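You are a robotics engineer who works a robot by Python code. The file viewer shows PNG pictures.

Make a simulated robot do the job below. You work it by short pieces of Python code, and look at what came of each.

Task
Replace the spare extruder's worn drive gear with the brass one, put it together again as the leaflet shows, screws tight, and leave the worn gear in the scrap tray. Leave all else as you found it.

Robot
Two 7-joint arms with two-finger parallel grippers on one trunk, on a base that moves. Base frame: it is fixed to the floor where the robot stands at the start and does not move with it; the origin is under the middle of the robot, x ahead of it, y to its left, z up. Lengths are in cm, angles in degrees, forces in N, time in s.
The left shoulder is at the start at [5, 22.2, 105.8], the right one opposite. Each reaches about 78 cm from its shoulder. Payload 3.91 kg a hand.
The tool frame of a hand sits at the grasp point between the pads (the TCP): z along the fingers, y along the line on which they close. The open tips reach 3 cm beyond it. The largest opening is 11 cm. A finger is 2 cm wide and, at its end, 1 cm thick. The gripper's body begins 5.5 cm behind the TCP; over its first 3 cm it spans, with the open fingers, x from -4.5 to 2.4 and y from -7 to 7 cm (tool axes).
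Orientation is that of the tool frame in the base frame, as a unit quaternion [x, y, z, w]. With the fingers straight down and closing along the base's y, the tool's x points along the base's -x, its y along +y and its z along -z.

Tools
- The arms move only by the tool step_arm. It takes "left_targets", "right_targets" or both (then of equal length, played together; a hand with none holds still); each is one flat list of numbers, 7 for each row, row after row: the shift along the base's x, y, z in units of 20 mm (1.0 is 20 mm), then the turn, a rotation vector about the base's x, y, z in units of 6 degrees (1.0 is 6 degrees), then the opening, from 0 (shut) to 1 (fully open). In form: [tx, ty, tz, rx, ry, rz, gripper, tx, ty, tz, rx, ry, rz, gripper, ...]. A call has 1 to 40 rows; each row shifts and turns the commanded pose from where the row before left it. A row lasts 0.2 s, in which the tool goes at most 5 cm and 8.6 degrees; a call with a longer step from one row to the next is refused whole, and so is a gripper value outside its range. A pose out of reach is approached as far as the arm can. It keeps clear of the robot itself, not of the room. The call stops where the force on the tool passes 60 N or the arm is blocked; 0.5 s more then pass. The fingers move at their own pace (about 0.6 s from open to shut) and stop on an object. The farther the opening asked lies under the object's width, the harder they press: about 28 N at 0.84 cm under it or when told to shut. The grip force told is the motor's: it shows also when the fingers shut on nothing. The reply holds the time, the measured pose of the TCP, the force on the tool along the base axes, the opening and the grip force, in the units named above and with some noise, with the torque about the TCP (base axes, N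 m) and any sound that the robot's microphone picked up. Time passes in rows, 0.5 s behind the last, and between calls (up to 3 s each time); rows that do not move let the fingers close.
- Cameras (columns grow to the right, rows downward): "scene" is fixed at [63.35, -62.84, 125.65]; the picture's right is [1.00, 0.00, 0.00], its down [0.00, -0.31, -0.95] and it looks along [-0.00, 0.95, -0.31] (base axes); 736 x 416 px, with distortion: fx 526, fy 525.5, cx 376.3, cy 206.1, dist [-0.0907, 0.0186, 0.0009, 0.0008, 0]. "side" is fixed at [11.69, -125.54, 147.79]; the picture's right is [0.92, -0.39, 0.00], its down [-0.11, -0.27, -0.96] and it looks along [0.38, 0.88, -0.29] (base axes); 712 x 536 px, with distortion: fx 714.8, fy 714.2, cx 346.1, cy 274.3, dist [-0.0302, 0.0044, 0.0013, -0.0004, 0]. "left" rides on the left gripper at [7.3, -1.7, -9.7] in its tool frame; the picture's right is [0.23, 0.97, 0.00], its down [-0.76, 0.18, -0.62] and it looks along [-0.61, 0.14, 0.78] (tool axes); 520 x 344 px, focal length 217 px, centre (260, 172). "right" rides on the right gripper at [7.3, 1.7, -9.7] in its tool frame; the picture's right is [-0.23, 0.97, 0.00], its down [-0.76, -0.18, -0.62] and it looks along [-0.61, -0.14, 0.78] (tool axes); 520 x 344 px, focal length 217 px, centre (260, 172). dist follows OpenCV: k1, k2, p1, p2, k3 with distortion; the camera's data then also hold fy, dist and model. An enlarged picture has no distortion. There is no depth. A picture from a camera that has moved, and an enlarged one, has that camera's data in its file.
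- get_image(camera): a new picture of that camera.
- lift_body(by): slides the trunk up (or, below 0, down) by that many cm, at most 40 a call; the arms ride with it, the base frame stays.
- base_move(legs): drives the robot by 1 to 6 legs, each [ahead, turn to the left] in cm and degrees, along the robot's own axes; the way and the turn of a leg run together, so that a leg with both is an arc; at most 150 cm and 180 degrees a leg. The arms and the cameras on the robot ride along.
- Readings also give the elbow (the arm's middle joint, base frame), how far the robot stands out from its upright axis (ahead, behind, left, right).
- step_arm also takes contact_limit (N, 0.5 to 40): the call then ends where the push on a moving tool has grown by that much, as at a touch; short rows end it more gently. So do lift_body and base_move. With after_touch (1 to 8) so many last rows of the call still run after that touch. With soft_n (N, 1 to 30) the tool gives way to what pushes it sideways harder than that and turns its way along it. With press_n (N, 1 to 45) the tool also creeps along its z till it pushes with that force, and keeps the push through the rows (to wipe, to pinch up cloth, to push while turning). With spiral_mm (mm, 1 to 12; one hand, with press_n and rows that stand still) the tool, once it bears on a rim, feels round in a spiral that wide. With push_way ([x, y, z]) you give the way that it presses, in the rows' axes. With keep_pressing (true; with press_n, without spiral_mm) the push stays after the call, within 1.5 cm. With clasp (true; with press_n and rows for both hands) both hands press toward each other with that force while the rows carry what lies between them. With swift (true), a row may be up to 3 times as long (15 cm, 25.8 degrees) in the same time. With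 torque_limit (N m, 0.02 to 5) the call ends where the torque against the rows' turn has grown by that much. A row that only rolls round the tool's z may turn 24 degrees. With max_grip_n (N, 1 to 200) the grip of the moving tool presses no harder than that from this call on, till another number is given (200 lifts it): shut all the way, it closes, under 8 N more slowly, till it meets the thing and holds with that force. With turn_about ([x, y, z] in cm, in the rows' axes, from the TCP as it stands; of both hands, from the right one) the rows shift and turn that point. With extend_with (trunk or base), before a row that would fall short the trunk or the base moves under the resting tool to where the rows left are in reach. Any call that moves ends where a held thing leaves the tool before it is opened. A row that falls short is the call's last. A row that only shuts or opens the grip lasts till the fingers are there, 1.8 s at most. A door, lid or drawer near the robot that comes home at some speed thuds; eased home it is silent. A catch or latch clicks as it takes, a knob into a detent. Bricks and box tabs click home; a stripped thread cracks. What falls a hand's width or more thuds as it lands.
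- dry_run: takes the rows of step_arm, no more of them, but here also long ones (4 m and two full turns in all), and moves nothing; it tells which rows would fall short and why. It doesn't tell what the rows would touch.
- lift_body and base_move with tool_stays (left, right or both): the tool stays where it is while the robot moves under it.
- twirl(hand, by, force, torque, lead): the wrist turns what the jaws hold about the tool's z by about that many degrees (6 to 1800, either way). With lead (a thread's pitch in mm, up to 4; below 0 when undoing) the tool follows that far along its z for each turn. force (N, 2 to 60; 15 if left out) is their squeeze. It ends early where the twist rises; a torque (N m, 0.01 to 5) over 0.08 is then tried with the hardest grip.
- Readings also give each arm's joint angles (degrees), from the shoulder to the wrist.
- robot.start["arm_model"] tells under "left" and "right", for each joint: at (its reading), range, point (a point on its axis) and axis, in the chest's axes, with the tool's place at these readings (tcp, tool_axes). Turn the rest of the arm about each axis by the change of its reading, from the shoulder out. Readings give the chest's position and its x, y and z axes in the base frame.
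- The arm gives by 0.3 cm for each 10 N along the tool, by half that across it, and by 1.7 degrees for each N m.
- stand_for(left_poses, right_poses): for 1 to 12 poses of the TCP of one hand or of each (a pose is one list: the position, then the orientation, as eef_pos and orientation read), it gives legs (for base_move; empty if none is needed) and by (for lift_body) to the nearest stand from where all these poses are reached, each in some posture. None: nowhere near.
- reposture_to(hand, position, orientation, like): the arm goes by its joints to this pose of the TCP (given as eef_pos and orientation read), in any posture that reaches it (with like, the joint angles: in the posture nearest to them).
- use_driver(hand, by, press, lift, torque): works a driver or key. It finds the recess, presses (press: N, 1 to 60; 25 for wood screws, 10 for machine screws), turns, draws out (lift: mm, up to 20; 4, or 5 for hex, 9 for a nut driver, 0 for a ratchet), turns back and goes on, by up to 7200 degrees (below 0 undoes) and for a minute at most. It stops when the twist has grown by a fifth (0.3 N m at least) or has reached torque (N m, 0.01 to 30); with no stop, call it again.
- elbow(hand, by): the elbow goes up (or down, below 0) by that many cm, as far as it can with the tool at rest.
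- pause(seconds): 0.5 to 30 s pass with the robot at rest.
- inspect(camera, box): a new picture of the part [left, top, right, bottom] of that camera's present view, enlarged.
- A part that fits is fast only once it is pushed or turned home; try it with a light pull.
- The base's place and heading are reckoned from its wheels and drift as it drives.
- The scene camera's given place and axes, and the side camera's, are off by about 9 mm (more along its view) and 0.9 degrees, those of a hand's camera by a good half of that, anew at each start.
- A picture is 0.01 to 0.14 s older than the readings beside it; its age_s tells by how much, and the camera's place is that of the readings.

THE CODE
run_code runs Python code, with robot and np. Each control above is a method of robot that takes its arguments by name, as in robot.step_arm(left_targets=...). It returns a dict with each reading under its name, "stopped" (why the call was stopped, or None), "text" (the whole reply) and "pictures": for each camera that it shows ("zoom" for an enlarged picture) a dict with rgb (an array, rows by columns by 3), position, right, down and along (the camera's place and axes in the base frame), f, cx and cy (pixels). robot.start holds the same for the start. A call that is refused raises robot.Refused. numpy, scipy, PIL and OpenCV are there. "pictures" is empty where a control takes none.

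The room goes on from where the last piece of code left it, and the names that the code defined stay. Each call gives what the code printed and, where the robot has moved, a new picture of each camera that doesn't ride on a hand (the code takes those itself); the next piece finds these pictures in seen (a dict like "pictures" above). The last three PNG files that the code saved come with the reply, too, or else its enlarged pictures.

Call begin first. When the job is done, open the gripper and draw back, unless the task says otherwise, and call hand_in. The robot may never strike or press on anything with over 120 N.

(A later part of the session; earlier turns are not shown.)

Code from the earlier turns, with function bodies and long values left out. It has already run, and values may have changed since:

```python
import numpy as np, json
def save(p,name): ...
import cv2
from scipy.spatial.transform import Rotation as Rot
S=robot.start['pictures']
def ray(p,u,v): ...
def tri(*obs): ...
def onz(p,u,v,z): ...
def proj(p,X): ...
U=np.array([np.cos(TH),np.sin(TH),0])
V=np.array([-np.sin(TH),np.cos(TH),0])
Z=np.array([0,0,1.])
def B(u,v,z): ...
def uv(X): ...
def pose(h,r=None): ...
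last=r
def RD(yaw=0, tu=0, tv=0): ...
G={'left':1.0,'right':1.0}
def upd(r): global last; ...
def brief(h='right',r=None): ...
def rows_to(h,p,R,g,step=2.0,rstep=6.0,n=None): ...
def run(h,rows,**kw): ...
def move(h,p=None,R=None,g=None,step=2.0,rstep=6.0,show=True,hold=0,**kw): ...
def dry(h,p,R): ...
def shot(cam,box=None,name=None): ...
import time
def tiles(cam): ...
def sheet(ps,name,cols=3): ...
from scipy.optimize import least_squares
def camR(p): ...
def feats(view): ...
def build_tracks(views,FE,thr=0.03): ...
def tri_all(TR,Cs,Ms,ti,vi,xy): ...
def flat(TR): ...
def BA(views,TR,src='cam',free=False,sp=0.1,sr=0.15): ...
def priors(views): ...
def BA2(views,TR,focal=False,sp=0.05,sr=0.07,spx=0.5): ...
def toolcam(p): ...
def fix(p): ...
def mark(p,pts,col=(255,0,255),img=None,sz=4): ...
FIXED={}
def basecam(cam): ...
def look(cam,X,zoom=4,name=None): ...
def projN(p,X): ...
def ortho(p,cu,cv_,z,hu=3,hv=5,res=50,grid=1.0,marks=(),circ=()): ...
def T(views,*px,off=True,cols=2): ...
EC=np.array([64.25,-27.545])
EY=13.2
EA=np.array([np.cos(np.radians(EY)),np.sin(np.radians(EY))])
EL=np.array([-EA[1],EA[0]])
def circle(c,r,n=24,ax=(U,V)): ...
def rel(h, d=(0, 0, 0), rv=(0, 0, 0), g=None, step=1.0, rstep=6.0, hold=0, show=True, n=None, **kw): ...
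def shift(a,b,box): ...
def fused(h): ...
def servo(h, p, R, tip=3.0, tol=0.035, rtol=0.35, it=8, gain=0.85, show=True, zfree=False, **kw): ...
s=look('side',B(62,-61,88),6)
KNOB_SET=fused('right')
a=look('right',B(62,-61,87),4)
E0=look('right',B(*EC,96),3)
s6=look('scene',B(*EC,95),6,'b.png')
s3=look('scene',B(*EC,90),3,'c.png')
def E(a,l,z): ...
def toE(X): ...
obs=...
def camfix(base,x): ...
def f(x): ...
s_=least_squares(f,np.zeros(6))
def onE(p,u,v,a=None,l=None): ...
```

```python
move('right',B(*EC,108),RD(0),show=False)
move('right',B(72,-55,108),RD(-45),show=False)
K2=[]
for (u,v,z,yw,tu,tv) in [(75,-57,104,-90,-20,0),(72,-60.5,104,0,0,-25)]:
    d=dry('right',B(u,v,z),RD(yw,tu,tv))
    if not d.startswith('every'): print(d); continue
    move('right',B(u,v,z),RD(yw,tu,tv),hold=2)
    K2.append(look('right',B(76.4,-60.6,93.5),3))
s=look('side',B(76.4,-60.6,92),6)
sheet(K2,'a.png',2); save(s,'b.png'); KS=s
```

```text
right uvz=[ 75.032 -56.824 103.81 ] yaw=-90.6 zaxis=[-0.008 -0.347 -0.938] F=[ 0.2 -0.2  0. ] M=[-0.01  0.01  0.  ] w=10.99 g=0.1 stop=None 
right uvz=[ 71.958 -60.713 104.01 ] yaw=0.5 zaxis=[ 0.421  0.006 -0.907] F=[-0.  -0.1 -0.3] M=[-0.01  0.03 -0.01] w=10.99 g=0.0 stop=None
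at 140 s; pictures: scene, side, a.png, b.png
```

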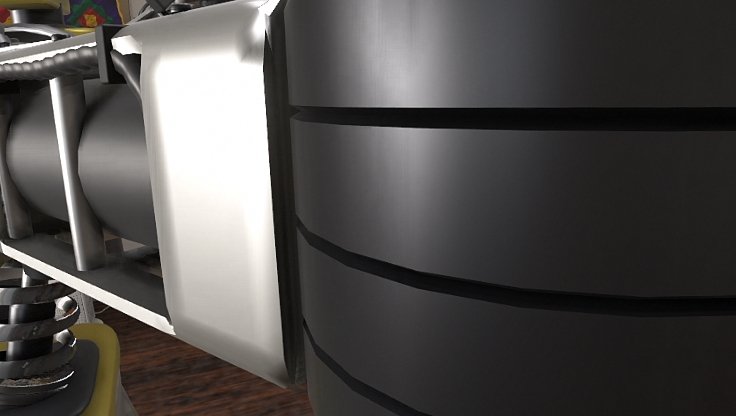

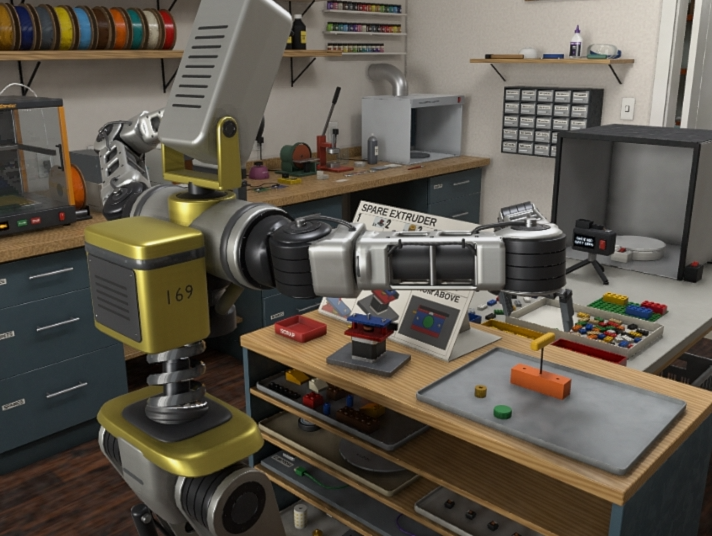

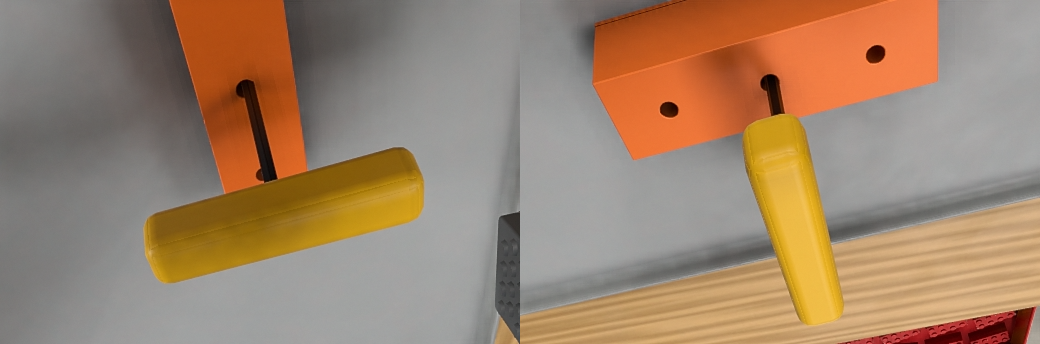

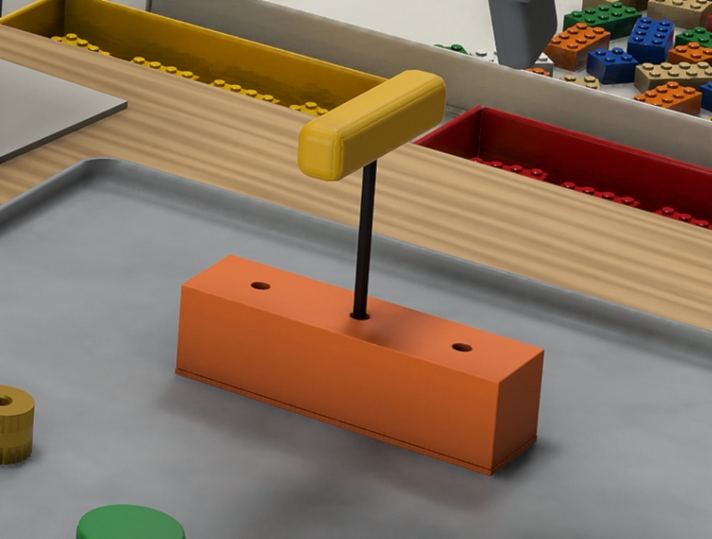

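```python
def onplane(p,u,v,n,X0):
    o,d=ray(p,u+.5,v+.5); return o+d*((np.array(X0)-o)@n)/(d@n)
def vortho(p,c,ax,hw=4,hh=5,res=50,grid=1.0):
    # vertical slice through c, horizontal axis ax
    H=int(2*hh*res);W=int(2*hw*res)
    zz=hh-(np.arange(H)+0.5)/res; aa=-hw+(np.arange(W)+0.5)/res
    X=np.array(c)+zz[:,None,None]*Z+aa[None,:,None]*ax
    m=(projN(p,X)-0.5).astype(np.float32)
    im=cv2.remap(np.asarray(p['rgb']).astype(np.uint8),m[...,0],m[...,1],cv2.INTER_CUBIC)
    for z in np.arange(np.ceil((c[2]-hh)/grid)*grid,c[2]+hh,grid):
        yy=int(round((c[2]+hh-z)*res-.5)); cv2.putText(im,f'{z:g}',(2,yy+4),0,0.35,(0,255,255),1)
        for a in np.arange(-np.floor(hw/grid)*grid,hw,grid): cv2.circle(im,(int(round((a+hw)*res-.5)),yy),1,(0,255,255),-1)
    return im
print(uv(onz(K2[0],246.5,89.5,89.32)),uv(onz(K2[1],769.5-520,83.5,89.32)))
for q in[(249,90),(268,179)]: print(uv(onplane(K2[0],*q,V,B(0,-60.58,0))))
for q in[(771-520,86),(777-520,113)]: print(uv(onplane(K2[1],*q,U,B(76.35,0,0))))
sheet([vortho(K2[0],B(76.3,-60.55,93),U,5,5),vortho(K2[0],B(76.3,-59.75,93),U,5,5),vortho(K2[1],B(72.9,-60.55,93),-V,5,5)],'a.png',3)
```

```text
[ 76.487 -60.716  89.32 ] [ 76.508 -60.556  89.32 ]
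[ 76.579 -60.58   89.625]
[ 76.663 -60.58   94.011]
[ 76.35  -60.491  89.706]
[ 76.35  -60.422  91.037]
at 140 s; pictures: a.png
```

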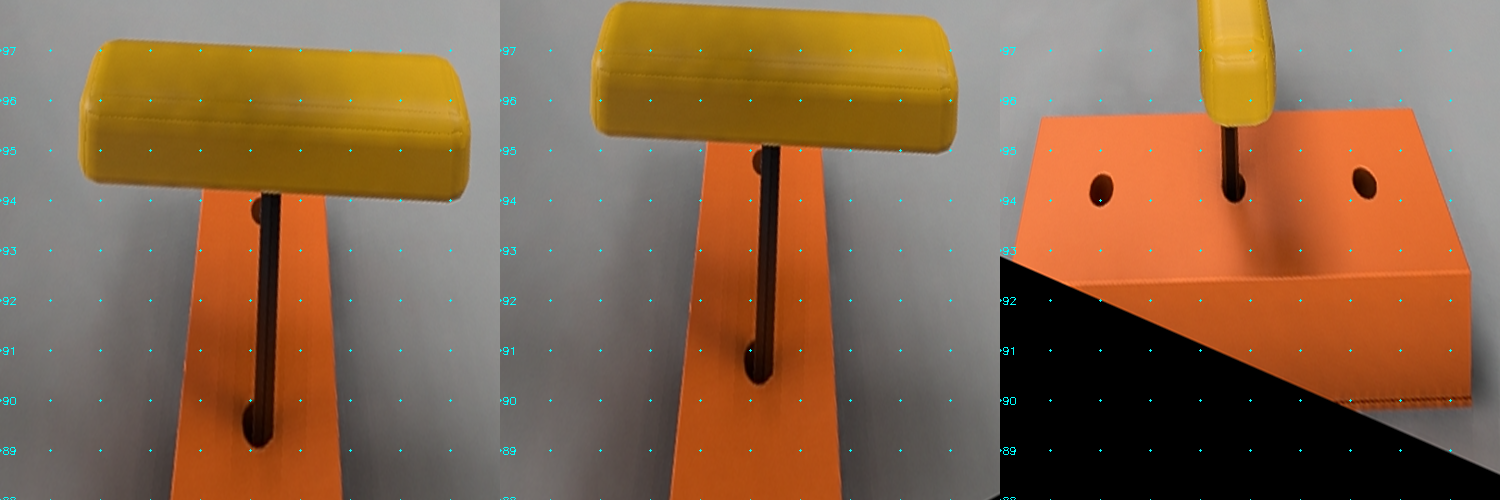

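```python
RK=RD(1.3,-1.8,2.5); zk=RK.apply([0,0,1])
KH=B(76.45,-60.58,89.32)
move('right',KH-zk*13,RK,g=0.33,hold=1)
servo('right',KH-zk*12,RK,tol=0.1,it=3)
def intool(p,X): return p['R2'].inv().apply(np.array(X)-p['tcp2'])
p=look('right',KH-zk*4,3)
sheet([mark(p,[p['tcp2']+p['R2'].apply([0,0,z]) for z in(5,12)]),ortho(p,76.6,-60.5,96.5,4.5,3,38,marks=[uv(p['tcp2']+p['R2'].apply([0,0,5]))[:2]])],'a.png',2)
print(uv(p['tcp2']))
```

```text
right uvz=[ 77.06  -60.184 102.15 ] yaw=1.4 zaxis=[-0.038 -0.029 -0.999] F=[ 0.2 -0.1 -1. ] M=[-0.02 -0.01  0.02] w=3.59 g=0.1 stop=None 
servo 2 it: err uvz [-0.078 -0.008 -0.156] ang 0.30
right uvz=[ 77.01  -60.174 101.44 ] yaw=1.1 zaxis=[-0.045 -0.034 -0.998] F=[ 0.5 -0.4  0.3] M=[-0.   -0.03  0.  ] w=3.59 g=0.1 stop=None 
[ 77.055 -60.188 101.458]
at 143 s; pictures: scene, side, a.png
```

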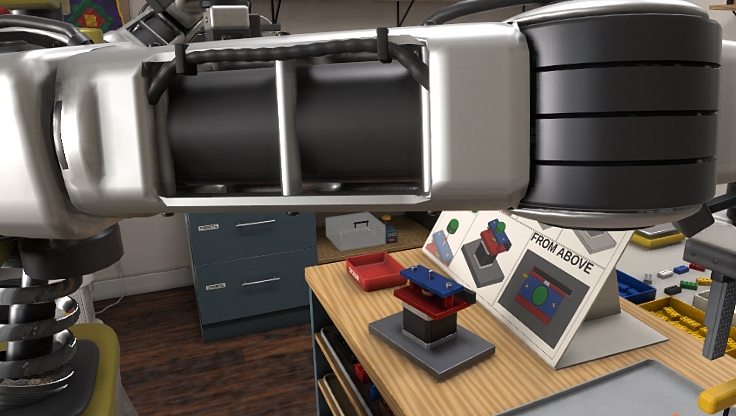

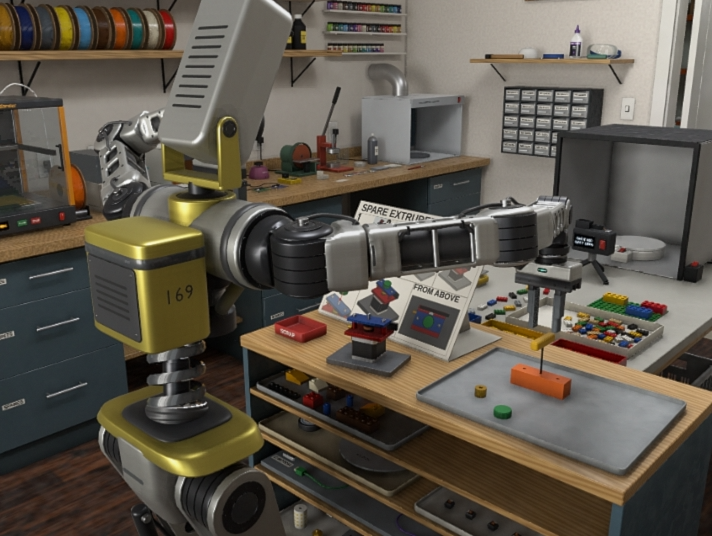

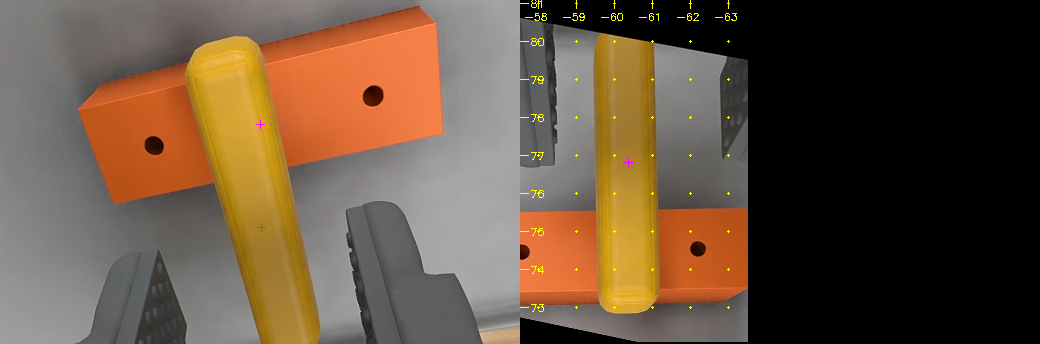

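```python
def darkhole(p,u,v,z,rad=0.9,res=80):
    im=ortho(p,u,v,z,rad,rad,res,grid=0).astype(float); g=im[...,0]
    m=(g<0.55*np.median(g)).astype(np.uint8); n,lab,st,cen=cv2.connectedComponentsWithStats(m)
    k=1+np.argmax(st[1:,4]); cx,cy=cen[k]
    return np.array([u+rad-(cy+.5)/res,v+rad-(cx+.5)/res]),2*np.sqrt(st[k,4]/np.pi)/res
def holes(p):
    l,dl=darkhole(p,76.3,-57.15,89.32); r_,dr=darkhole(p,76.4,-64.15,89.32); return l,r_,dl,dr
l,r_,dl,dr=holes(p); print(l,r_,dl,dr,np.linalg.norm(l-r_)); m=(l+r_)/2; print(m,intool(p,B(*m,89.32)))
KH=B(m[0]+0.06,m[1]+0.06,89.32)
move('right',KH-zk*6.6,RK,step=1,contact_limit=6)
servo('right',KH-zk*6.4,RK,tip=0,tol=0.06,it=5,gain=0.6)
p=look('right',KH-zk*1,2.5,'a.png')
```

```text
[ 76.426 -57.061] [ 76.551 -64.131] 0.606503802313838 0.6061756963648521 7.070767854721733
[ 76.488 -60.596] [ 0.022  0.002 12.158]
right uvz=[ 76.953 -60.616  95.87 ] yaw=1.2 zaxis=[-0.045 -0.03  -0.999] F=[-0.1  0.4 -0.5] M=[-0.01 -0.04 -0.02] w=3.59 g=0.1 stop=None 
servo 5 it: err uvz [-0.08  -0.022 -0.028] ang 0.12
right uvz=[ 76.866 -60.308  95.77 ] yaw=1.2 zaxis=[-0.045 -0.03  -0.999] F=[ 0.   0.1 -0.7] M=[-0.02 -0.01  0.  ] w=3.59 g=0.0 stop=None
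at 148 s; pictures: scene, side, a.png
```

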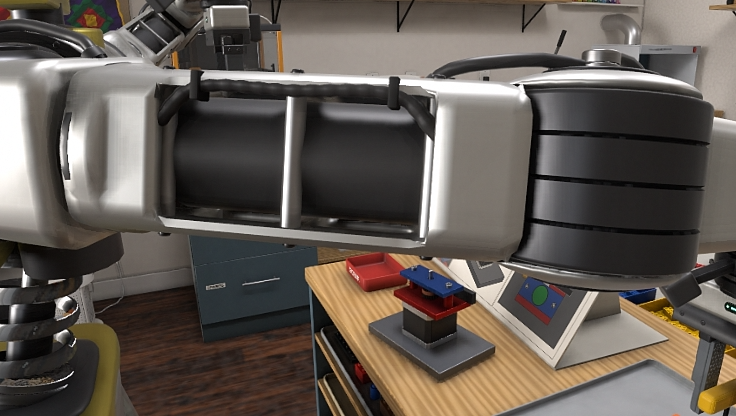

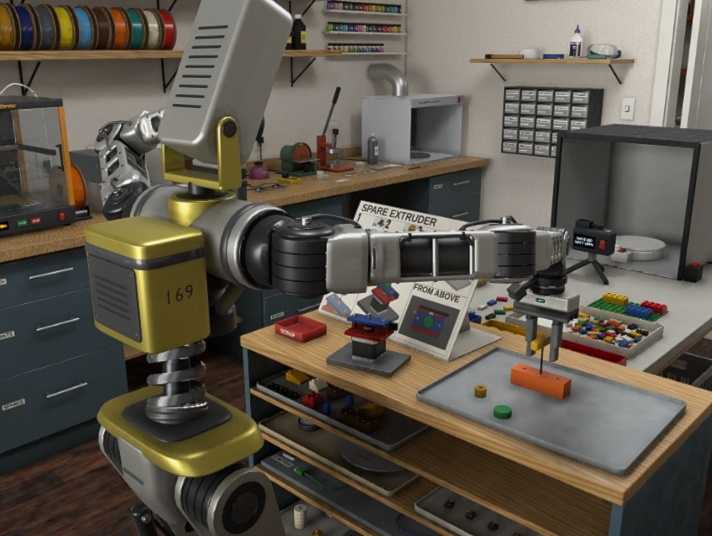

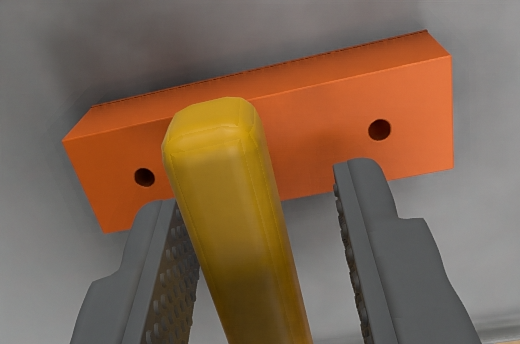

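```python
l,r_,dl,dr=holes(p); m=(l+r_)/2; print(m,np.linalg.norm(l-r_),intool(p,B(*m,89.32)))
rel('right',g=0.0,hold=4)
p=look('right',KH-zk*1,2.5); l,r_,dl,dr=holes(p); m=(l+r_)/2; print(m,np.linalg.norm(l-r_),intool(p,B(*m,89.32)))
KEY_GRIP=(p['tcp2'],p['R2'],m,p)
s0=look('side',B(76.4,-60.6,92),6)
rel('right',uv(-zk*2.0),step=0.4,contact_limit=8)
rel('right',uv(-zk*3.0),step=0.6,contact_limit=8)
s=look('side',B(76.4,-60.6,94),6)
p2=look('right',KH,2.5)
sheet([s0,s,p,p2],'a.png',2)
```

```text
[ 76.521 -60.601] 7.081091217142295 [ 0.109 -0.097  6.435]
right uvz=[ 76.862 -60.317  95.78 ] yaw=1.2 zaxis=[-0.045 -0.03  -0.999] F=[-0.   0.1  0.1] M=[-0.01 -0.02  0.03] w=1.56 g=28.0 stop=None 
[ 76.518 -60.604] 7.080846831557 [ 0.104 -0.098  6.444]
right uvz=[ 76.87  -60.223  97.73 ] yaw=1.4 zaxis=[-0.042 -0.031 -0.999] F=[-0.1 -0.2 -0.6] M=[-0.02 -0.   -0.03] w=1.56 g=28.1 stop=None 
right uvz=[ 77.096 -60.177 100.78 ] yaw=1.4 zaxis=[-0.044 -0.028 -0.999] F=[-0.4 -0.3 -0.2] M=[-0.03 -0.02  0.03] w=1.56 g=28.1 stop=None
at 152 s; pictures: scene, side, a.png
```

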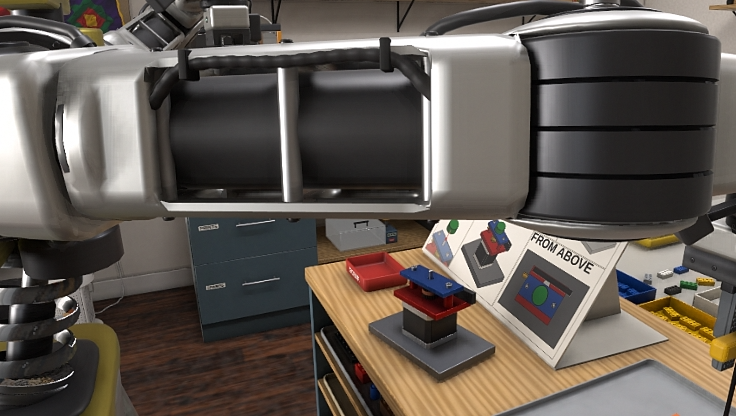

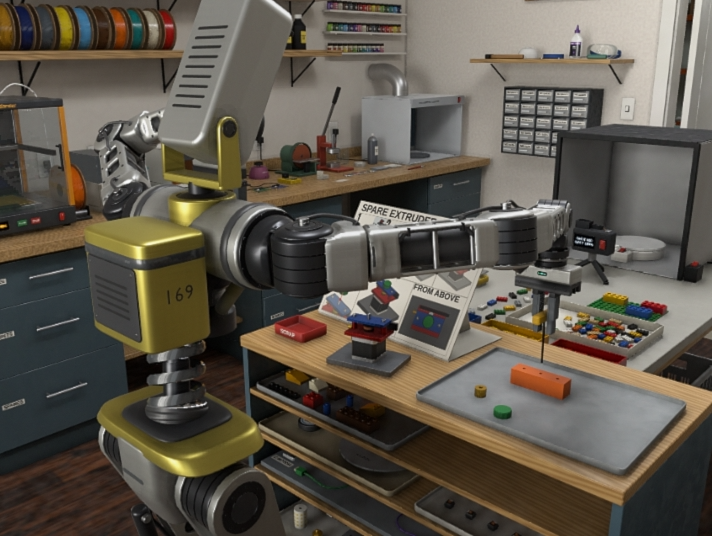

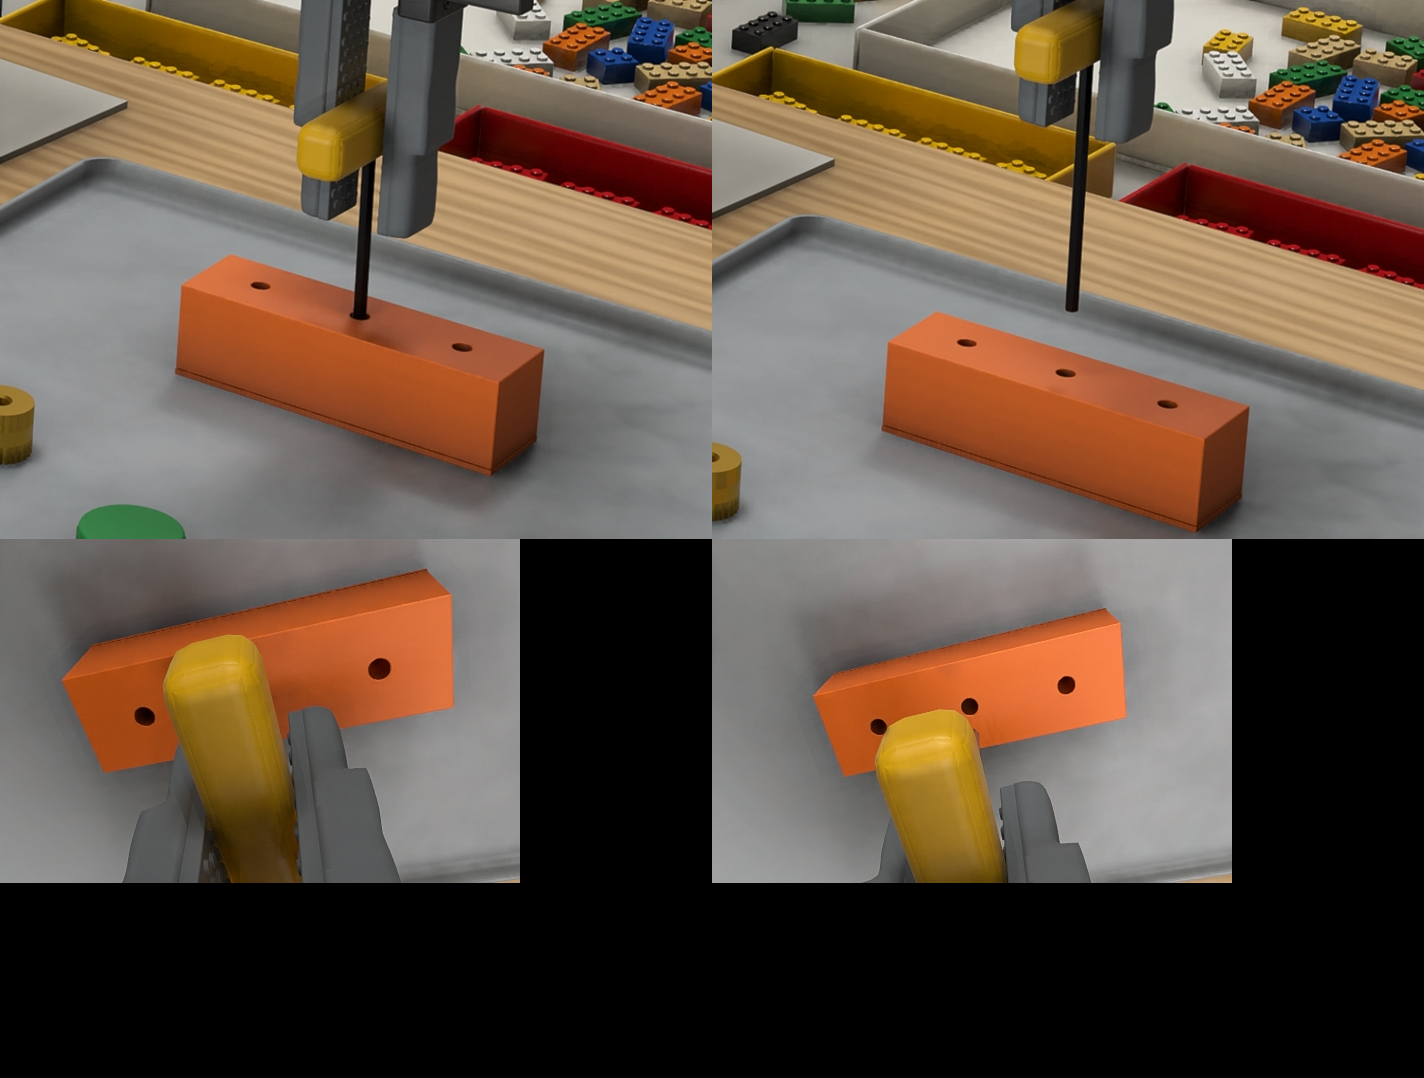

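```python
move('right',B(76,-59,110),RD(0),show=False)
SR=E(0,-3.4,96.15); SL=E(0,3.4,96.15)
move('right',SR+Z*13.5,RD(0),show=False)
TV=[]
for yw in(0,-90,-180+20,-45):
    if not dry('right',SR+Z*11.2,RD(yw)).startswith('every'): print('no',yw); continue
    move('right',SR+Z*11.2,RD(yw),hold=2)
    t,R=fused('right'); s=look('scene',SR+Z*3,6); s['hand']=(t,R); TV.append(s)
sheet([mark(s,[s['hand'][0]+s['hand'][1].apply([0,0,z]) for z in(3,5,7,9.55)]+[SR]) for s in TV],'a.png',2)
```

```text
right uvz=[ 64.908 -31.126 107.46 ] yaw=-0.0 zaxis=[ 0.004  0.001 -1.   ] F=[-0.1 -0.  -0.1] M=[ 0.01 -0.    0.03] w=1.56 g=27.7 stop=None 
right uvz=[ 65.128 -30.839 107.38 ] yaw=-90.2 zaxis=[-0.004 -0.001 -1.   ] F=[ 0.2 -0.3 -0.2] M=[0.01 0.01 0.01] w=1.56 g=27.9 stop=None 
right uvz=[ 65.112 -30.876 107.25 ] yaw=-160.4 zaxis=[ 0.002 -0.    -1.   ] F=[ 0.2  0.1 -0.5] M=[-0.01  0.02  0.  ] w=1.56 g=28.2 stop=None 
right uvz=[ 65.101 -30.697 107.42 ] yaw=-44.9 zaxis=[ 0.002 -0.001 -1.   ] F=[-0.1 -0.1 -0.3] M=[ 0.01 -0.04 -0.03] w=1.56 g=27.8 stop=None
at 169 s; pictures: scene, side, a.png
```

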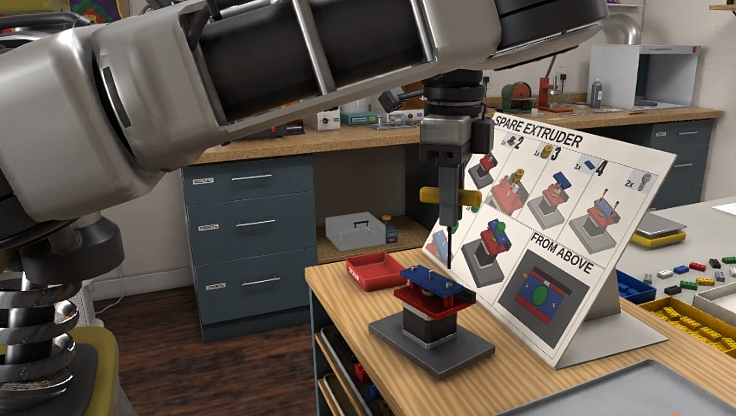

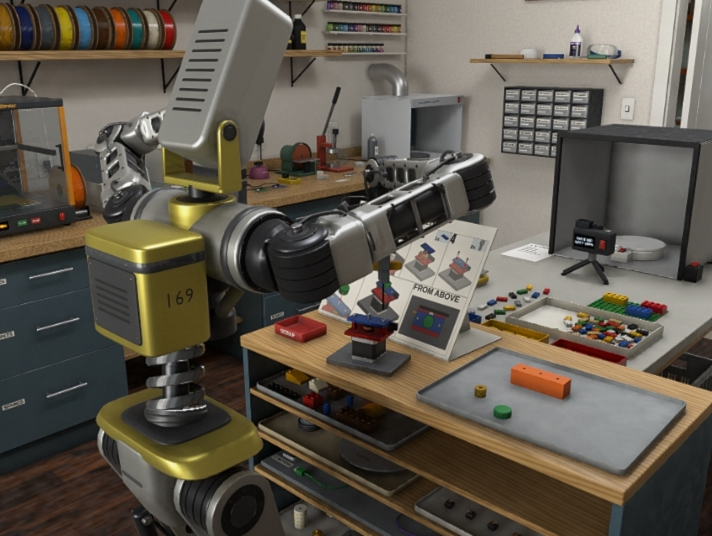

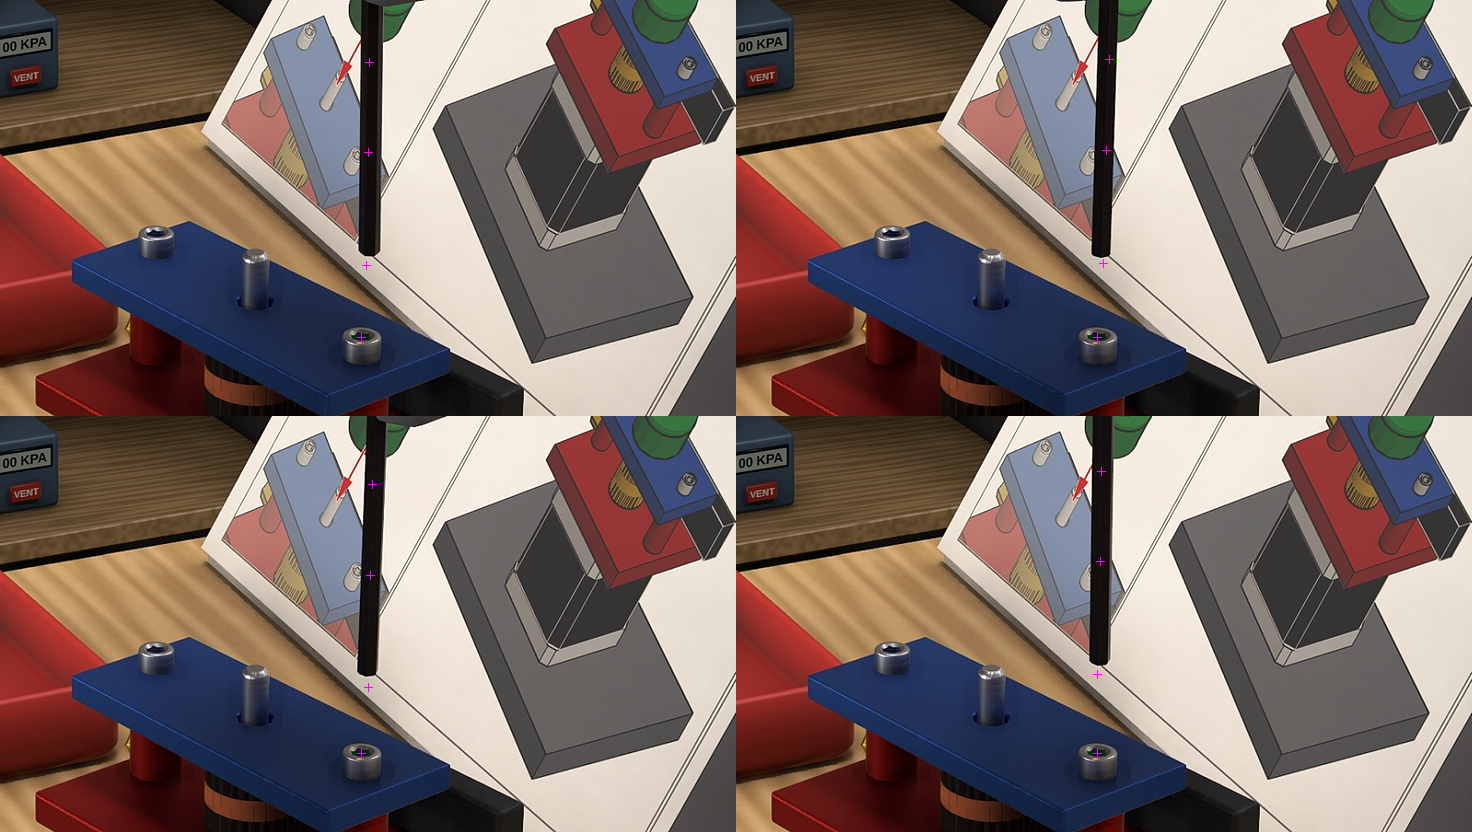

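```python
KL=9.25
servo('right',SR+Z*(KL+0.55),RD(-45),tip=KL,tol=0.06,it=6,gain=0.6)
s0=look('scene',SR+Z*1,6); S0=look('scene',B(*EC,92),3)
r=upd(robot.use_driver(hand='right',by=-20,press=10,lift=5)); brief()
s1=look('scene',SR+Z*1,6); S1=look('scene',B(*EC,92),3)
sheet([s0,s1,S0,S1],'a.png',2)
```

```text
servo 4 it: err uvz [-0.001 -0.059  0.004] ang 0.17
right uvz=[ 64.954 -30.787 105.93 ] yaw=-45.0 zaxis=[ 0.003  0.001 -1.   ] F=[-0.1 -0.5 -0.9] M=[ 0.03 -0.02  0.  ] w=1.56 g=28.2 stop=None 
right uvz=[ 64.703 -30.713 105.17 ] yaw=-70.3 zaxis=[ 0.031 -0.015 -0.999] F=[ 1.   0.3 -0.5] M=[0.02 0.   0.03] w=1.56 g=27.9 stop=None ['turned: -19.0']
at 201 s; pictures: scene, side, a.png
```

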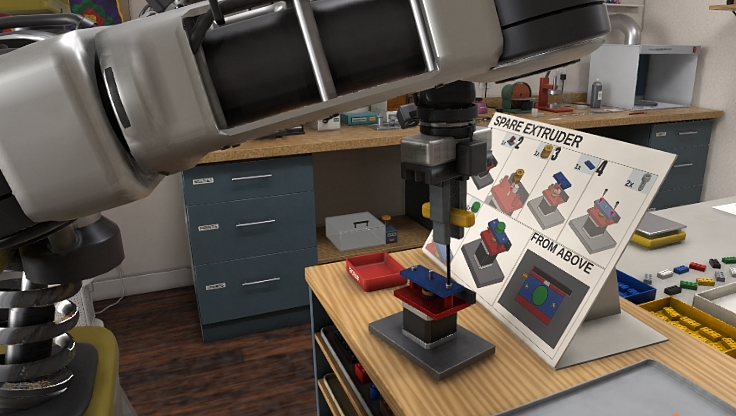

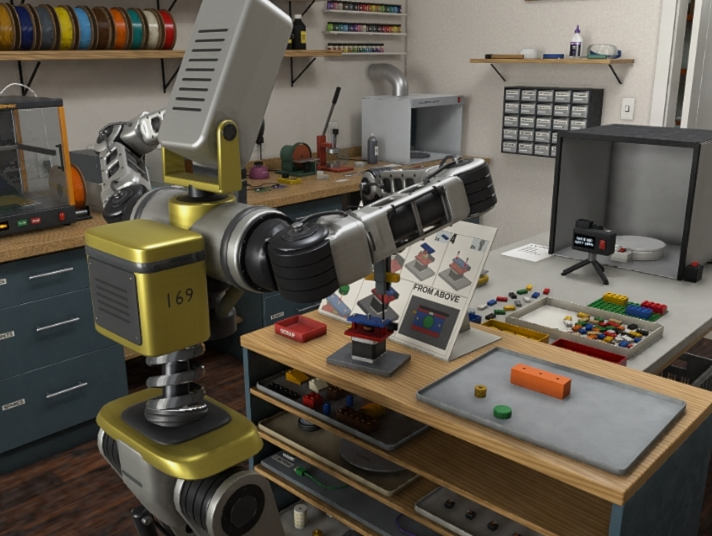

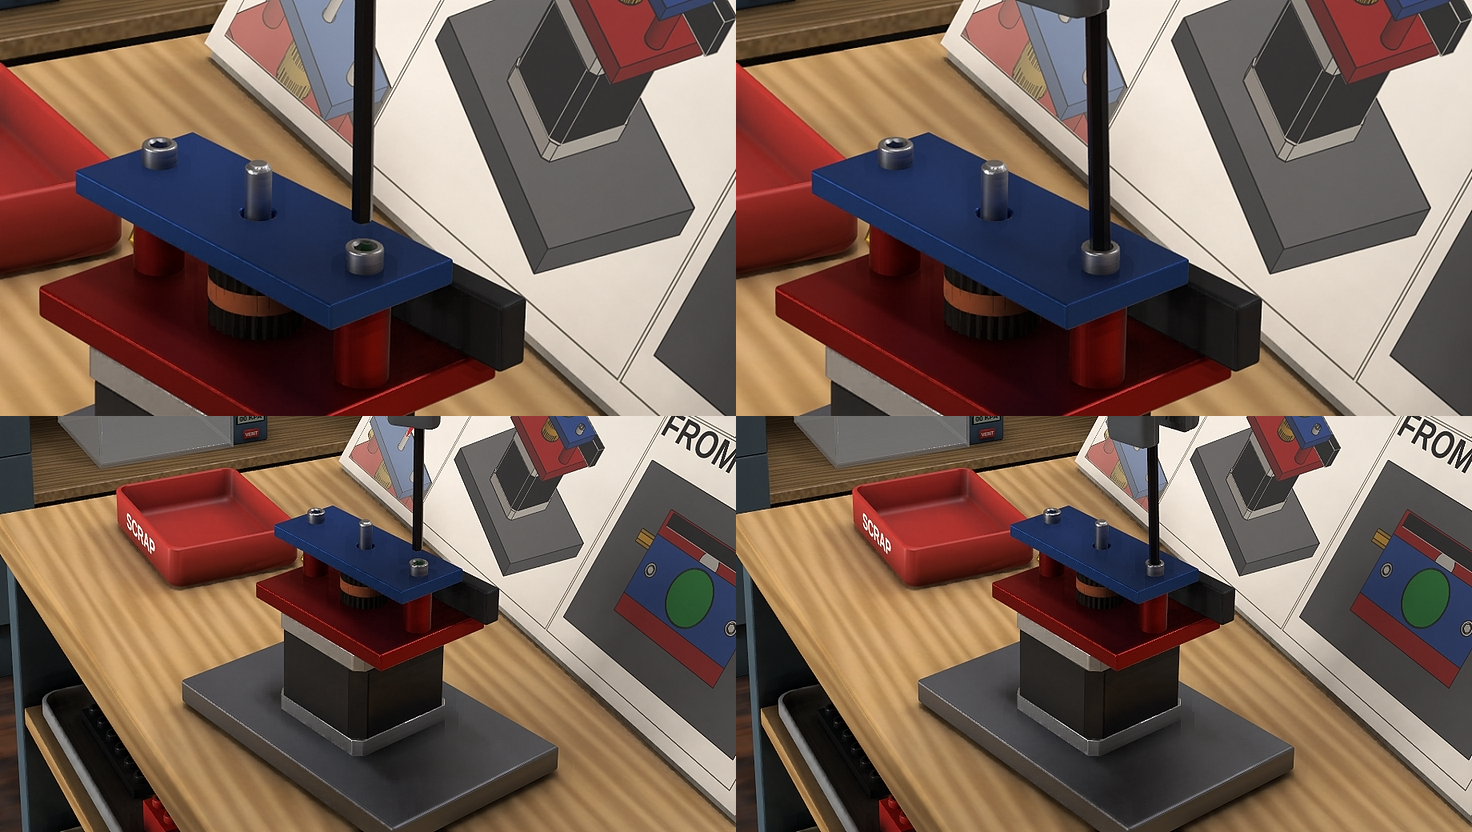

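```python
def upright(h='right',L=None):
    L=KL if L is None else L
    t,R=fused(h); z=R.apply([0,0,1]); ax=np.cross(z,-Z); ang=np.degrees(np.arcsin(np.linalg.norm(ax)))
    if ang<0.3: return
    rv=ax/np.linalg.norm(ax)*ang
    run(h,[[0,0,0]+list(rv/3/6)+[G[h]]]*3+[[0]*6+[G[h]]]*2,turn_about=[float(a) for a in z*L]); brief(h)
upright()
for i in range(8):
    rel('right',rv=(0,0,5),hold=3)
    if abs(last['right_moment'][2])>1.0: break
s1=look('scene',SR+Z*1,6); S1=look('scene',B(*EC,92),3)
print(shift(S0,S1,(190,240,330,330)),shift(S0,S1,(450,300,570,400)))
sheet([s1,S1],'a.png',2)
```

```text
right uvz=[ 65.186 -30.777 105.02 ] yaw=-70.6 zaxis=[-0.006 -0.005 -1.   ] F=[-1.8 -1.1  0.4] M=[-0.08  0.11 -0.03] w=1.56 g=28.4 stop=None 
right uvz=[ 65.008 -30.788 105.21 ] yaw=-65.5 zaxis=[ 0.    -0.008 -1.   ] F=[ 0.4  0.  -0.3] M=[-0.02  0.04 -0.05] w=1.56 g=27.9 stop=None 
right uvz=[ 65.013 -30.801 105.18 ] yaw=-60.6 zaxis=[-0.001 -0.007 -1.   ] F=[-0.1 -0.1 -0.5] M=[-0.01  0.04 -0.01] w=1.56 g=28.0 stop=None 
right uvz=[ 64.995 -30.87  105.16 ] yaw=-55.6 zaxis=[-0.005 -0.006 -1.   ] F=[-1.5  0.4  0.4] M=[ 0.05  0.13 -0.01] w=1.56 g=28.3 stop=None 
right uvz=[ 64.967 -30.858 105.16 ] yaw=-50.5 zaxis=[-0.002 -0.006 -1.   ] F=[-0.6  0.9 -0. ] M=[ 0.01  0.03 -0.01] w=1.56 g=28.6 stop=None 
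right uvz=[ 64.967 -30.858 105.16 ] yaw=-45.6 zaxis=[-0.002 -0.006 -1.   ] F=[-0.3 -0.2 -0.1] M=[-0.04  0.02 -0.02] w=1.56 g=27.9 stop=None 
right uvz=[ 65.027 -30.872 105.16 ] yaw=-40.6 zaxis=[-0.007 -0.003 -1.   ] F=[-1.3  0.6 -0. ] M=[0.07 0.16 0.02] w=1.56 g=28.2 stop=None 
right uvz=[ 64.967 -30.858 105.16 ] yaw=-35.6 zaxis=[-0.001 -0.006 -1.   ] F=[-0.5  0.1 -0. ] M=[ 0.04 -0.02 -0.02] w=1.56 g=28.0 stop=None 
right uvz=[ 64.958 -30.854 105.16 ] yaw=-30.9 zaxis=[-0.    -0.004 -1.   ] F=[-0.1  0.4  0.1] M=[-0.02 -0.01 -0.01] w=1.56 g=27.6 stop=None 
[-0.009  0.     0.996] [0.011 0.008 0.998]
at 209 s; pictures: scene, side, a.png
```

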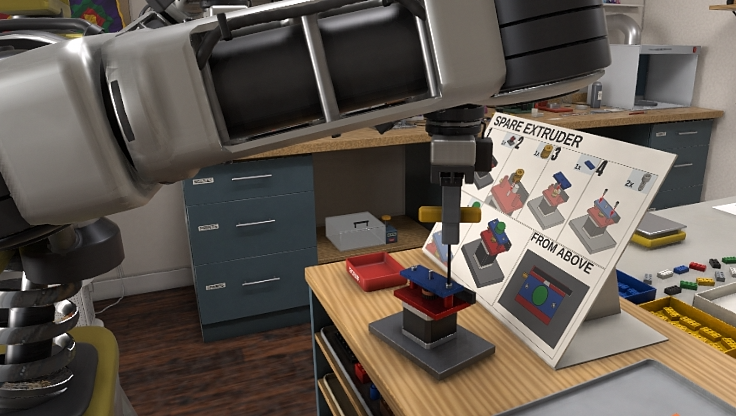

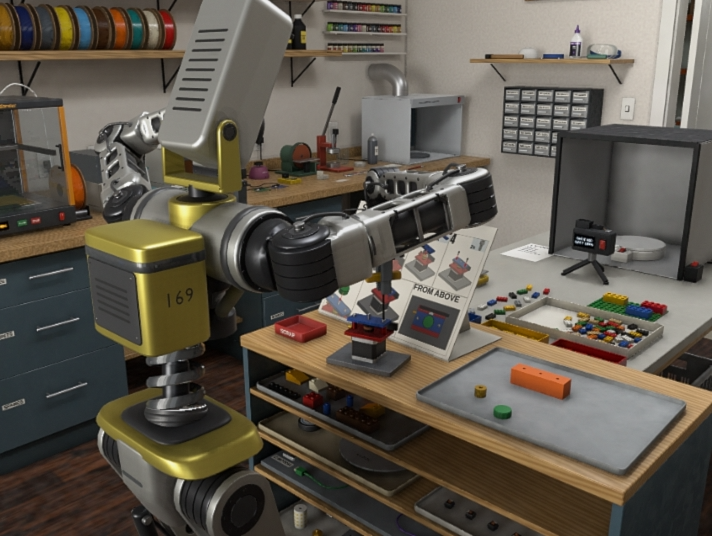

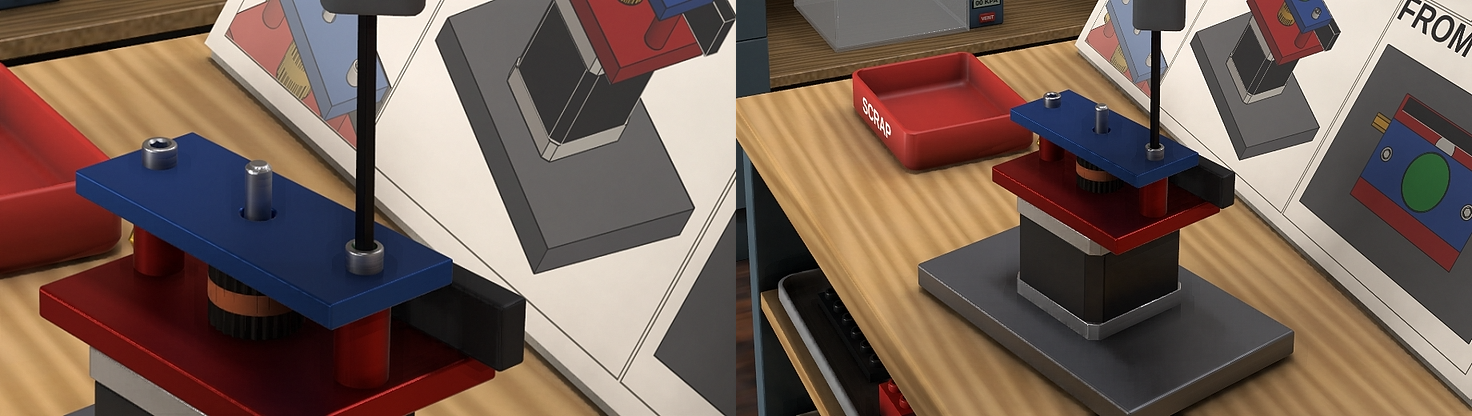

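```python
t0=last['time_s']
r=upd(robot.use_driver(hand='right',by=-1080,press=10,lift=5)); brief(); print(last['time_s']-t0)
s1=look('scene',SR+Z*1,6); S1=look('scene',B(*EC,92),3)
print(shift(S0,S1,(190,240,330,330)),shift(S0,S1,(450,300,570,400)))
sheet([s0,s1],'a.png',2)
```

```text
right uvz=[ 64.921 -30.762 106.23 ] yaw=31.4 zaxis=[ 0.006  0.006 -1.   ] F=[ 0.   0.3 -1.1] M=[-0.01  0.01  0.  ] w=1.56 g=27.5 stop=None ['turned: -231.0']
46.39999999999998
[-0.069  0.011  0.97 ] [0.035 0.041 0.993]
at 255 s; pictures: scene, side, a.png
```

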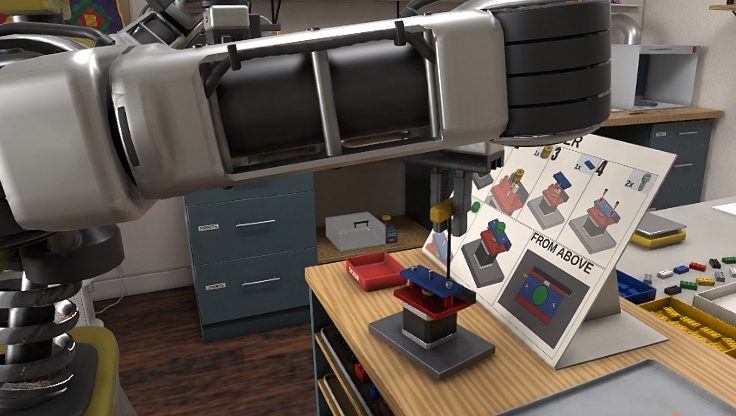

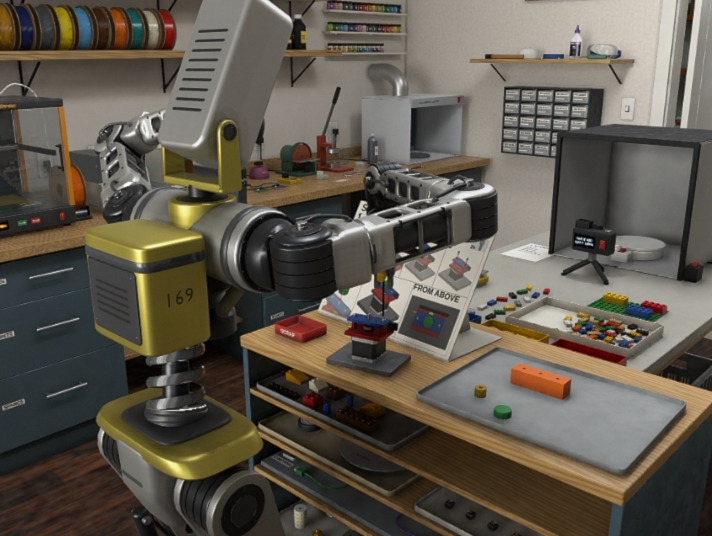

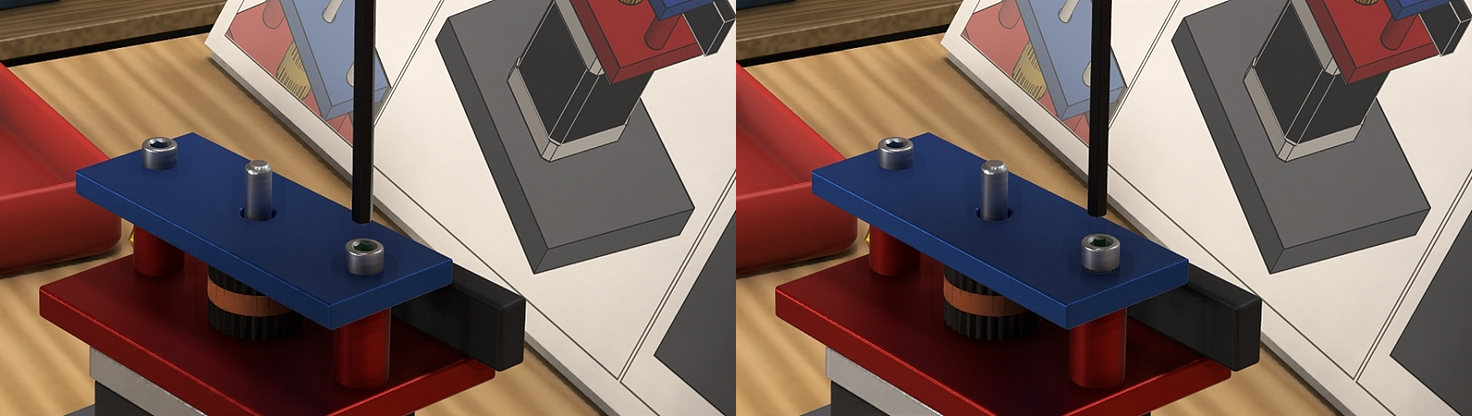

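```python
tw=time.time()
rel('right',(0,0,1.5),step=0.5,show=False)
move('right',SL+Z*(KL+2.5),RD(-45),show=False)
servo('right',SL+Z*(KL+0.55),RD(-45),tip=KL,tol=0.06,it=6,gain=0.6)
s0=look('scene',SL+Z*1,6)
try:
    r=upd(robot.use_driver(hand='right',by=-2,press=10,lift=5)); brief()
except robot.Refused as e: print(e)
s1=look('scene',SL+Z*1,6)
sheet([s0,s1],'a.png',2); print(time.time()-tw)
```

```text
servo 3 it: err uvz [-0.004  0.034 -0.101] ang 0.16
right uvz=[ 63.386 -24.244 106.07 ] yaw=-45.0 zaxis=[-0.003 -0.001 -1.   ] F=[-0.2 -0.8  0.4] M=[ 0.02 -0.01 -0.01] w=1.56 g=27.3 stop=None 
too small a turn
12.644134998321533
at 261 s; pictures: scene, side, a.png
```

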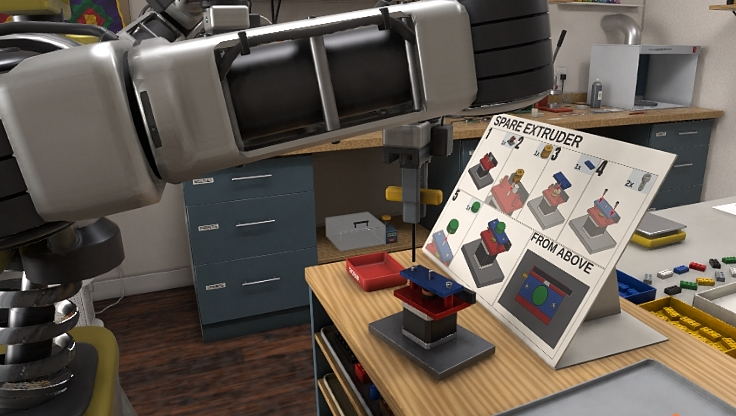

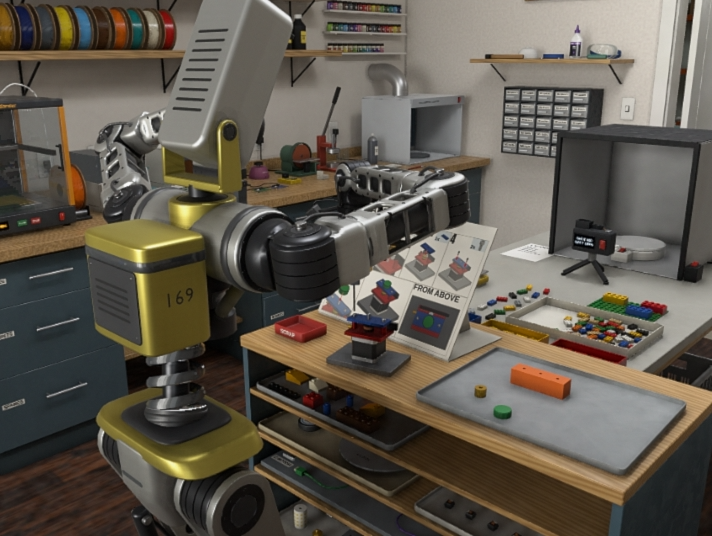

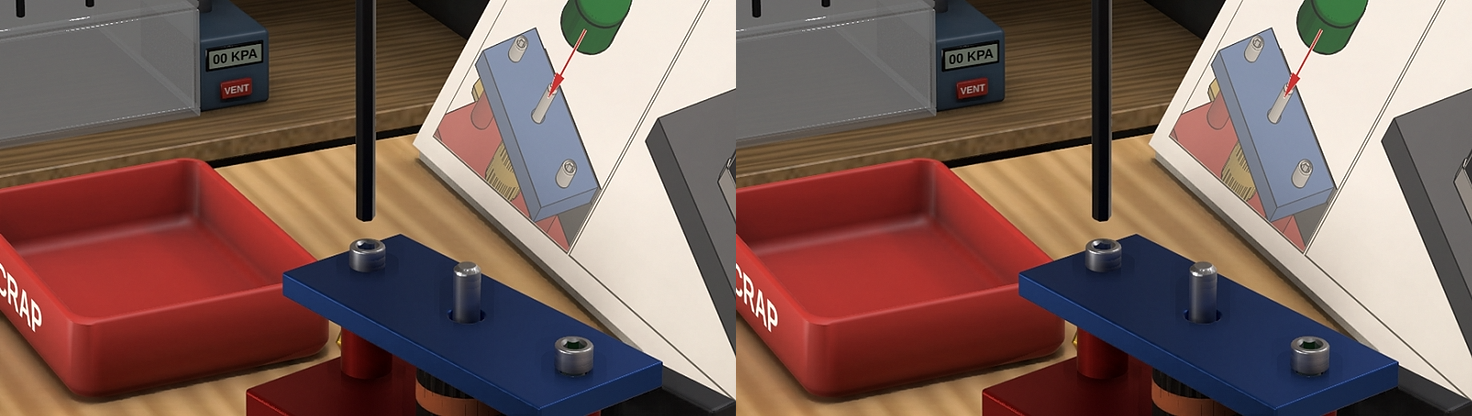

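```python
rel('right',(0,0,-1.0),step=0.1,contact_limit=3)
for i in range(7):
    z0=last['right_eef_pos'][2]
    if z0<105.25: break
    rel('right',rv=(0,0,9),rstep=3,hold=1,press_n=5,torque_limit=0.12)
    if last['stopped']: break
s1=look('scene',SL+Z*1,6,'a.png')
```

```text
right uvz=[ 63.435 -24.461 105.38 ] yaw=-45.0 zaxis=[-0.001 -0.002 -1.   ] F=[ 0.2 -0.6  0.6] M=[-0.03 -0.01  0.03] w=1.56 g=28.0 stop=stopped in row 10 (right hand): the force on the tool changed by as much as was asked; the commanded pose now lies on the row's line, as far along as the tool got ["stopped in row 10 (right hand): the force on the tool changed by as much as was asked; the commanded pose now lies on the row's line, as far along as the tool got"]
right uvz=[ 63.432 -24.416 105.37 ] yaw=-36.0 zaxis=[ 0.  0. -1.] F=[-0.4 -0.4  6.7] M=[-0.09  0.    0.04] w=1.56 g=28.0 stop=None 
right uvz=[ 63.47  -24.378 105.39 ] yaw=-26.9 zaxis=[ 0.003 -0.004 -1.   ] F=[-0.2 -0.1  4.4] M=[ 0.05  0.08 -0.02] w=1.56 g=28.0 stop=None 
right uvz=[ 63.468 -24.409 105.39 ] yaw=-18.0 zaxis=[-0.001 -0.002 -1.   ] F=[ 0.3 -0.6  5.3] M=[-0.    0.02  0.01] w=1.56 g=28.3 stop=None 
right uvz=[ 63.439 -24.375 105.39 ] yaw=-9.2 zaxis=[ 0.003 -0.003 -1.   ] F=[-0.1  0.3  4.6] M=[-0.03 -0.01  0.06] w=1.56 g=28.7 stop=None 
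right uvz=[ 63.485 -24.395 105.39 ] yaw=-0.2 zaxis=[-0.004  0.003 -1.   ] F=[0.7 0.7 4.6] M=[ 0.1   0.01 -0.04] w=1.56 g=28.0 stop=None 
right uvz=[ 63.428 -24.349 105.46 ] yaw=8.9 zaxis=[ 0.003 -0.006 -1.   ] F=[-0.2 -0.   3.9] M=[ 0.01  0.03 -0.01] w=1.56 g=27.9 stop=None 
right uvz=[ 63.367 -24.366 105.51 ] yaw=17.7 zaxis=[ 0.     0.002 -1.   ] F=[-1.   0.7  6. ] M=[ 0.06  0.02 -0.05] w=1.56 g=28.2 stop=None
at 271 s; pictures: scene, side, a.png
```

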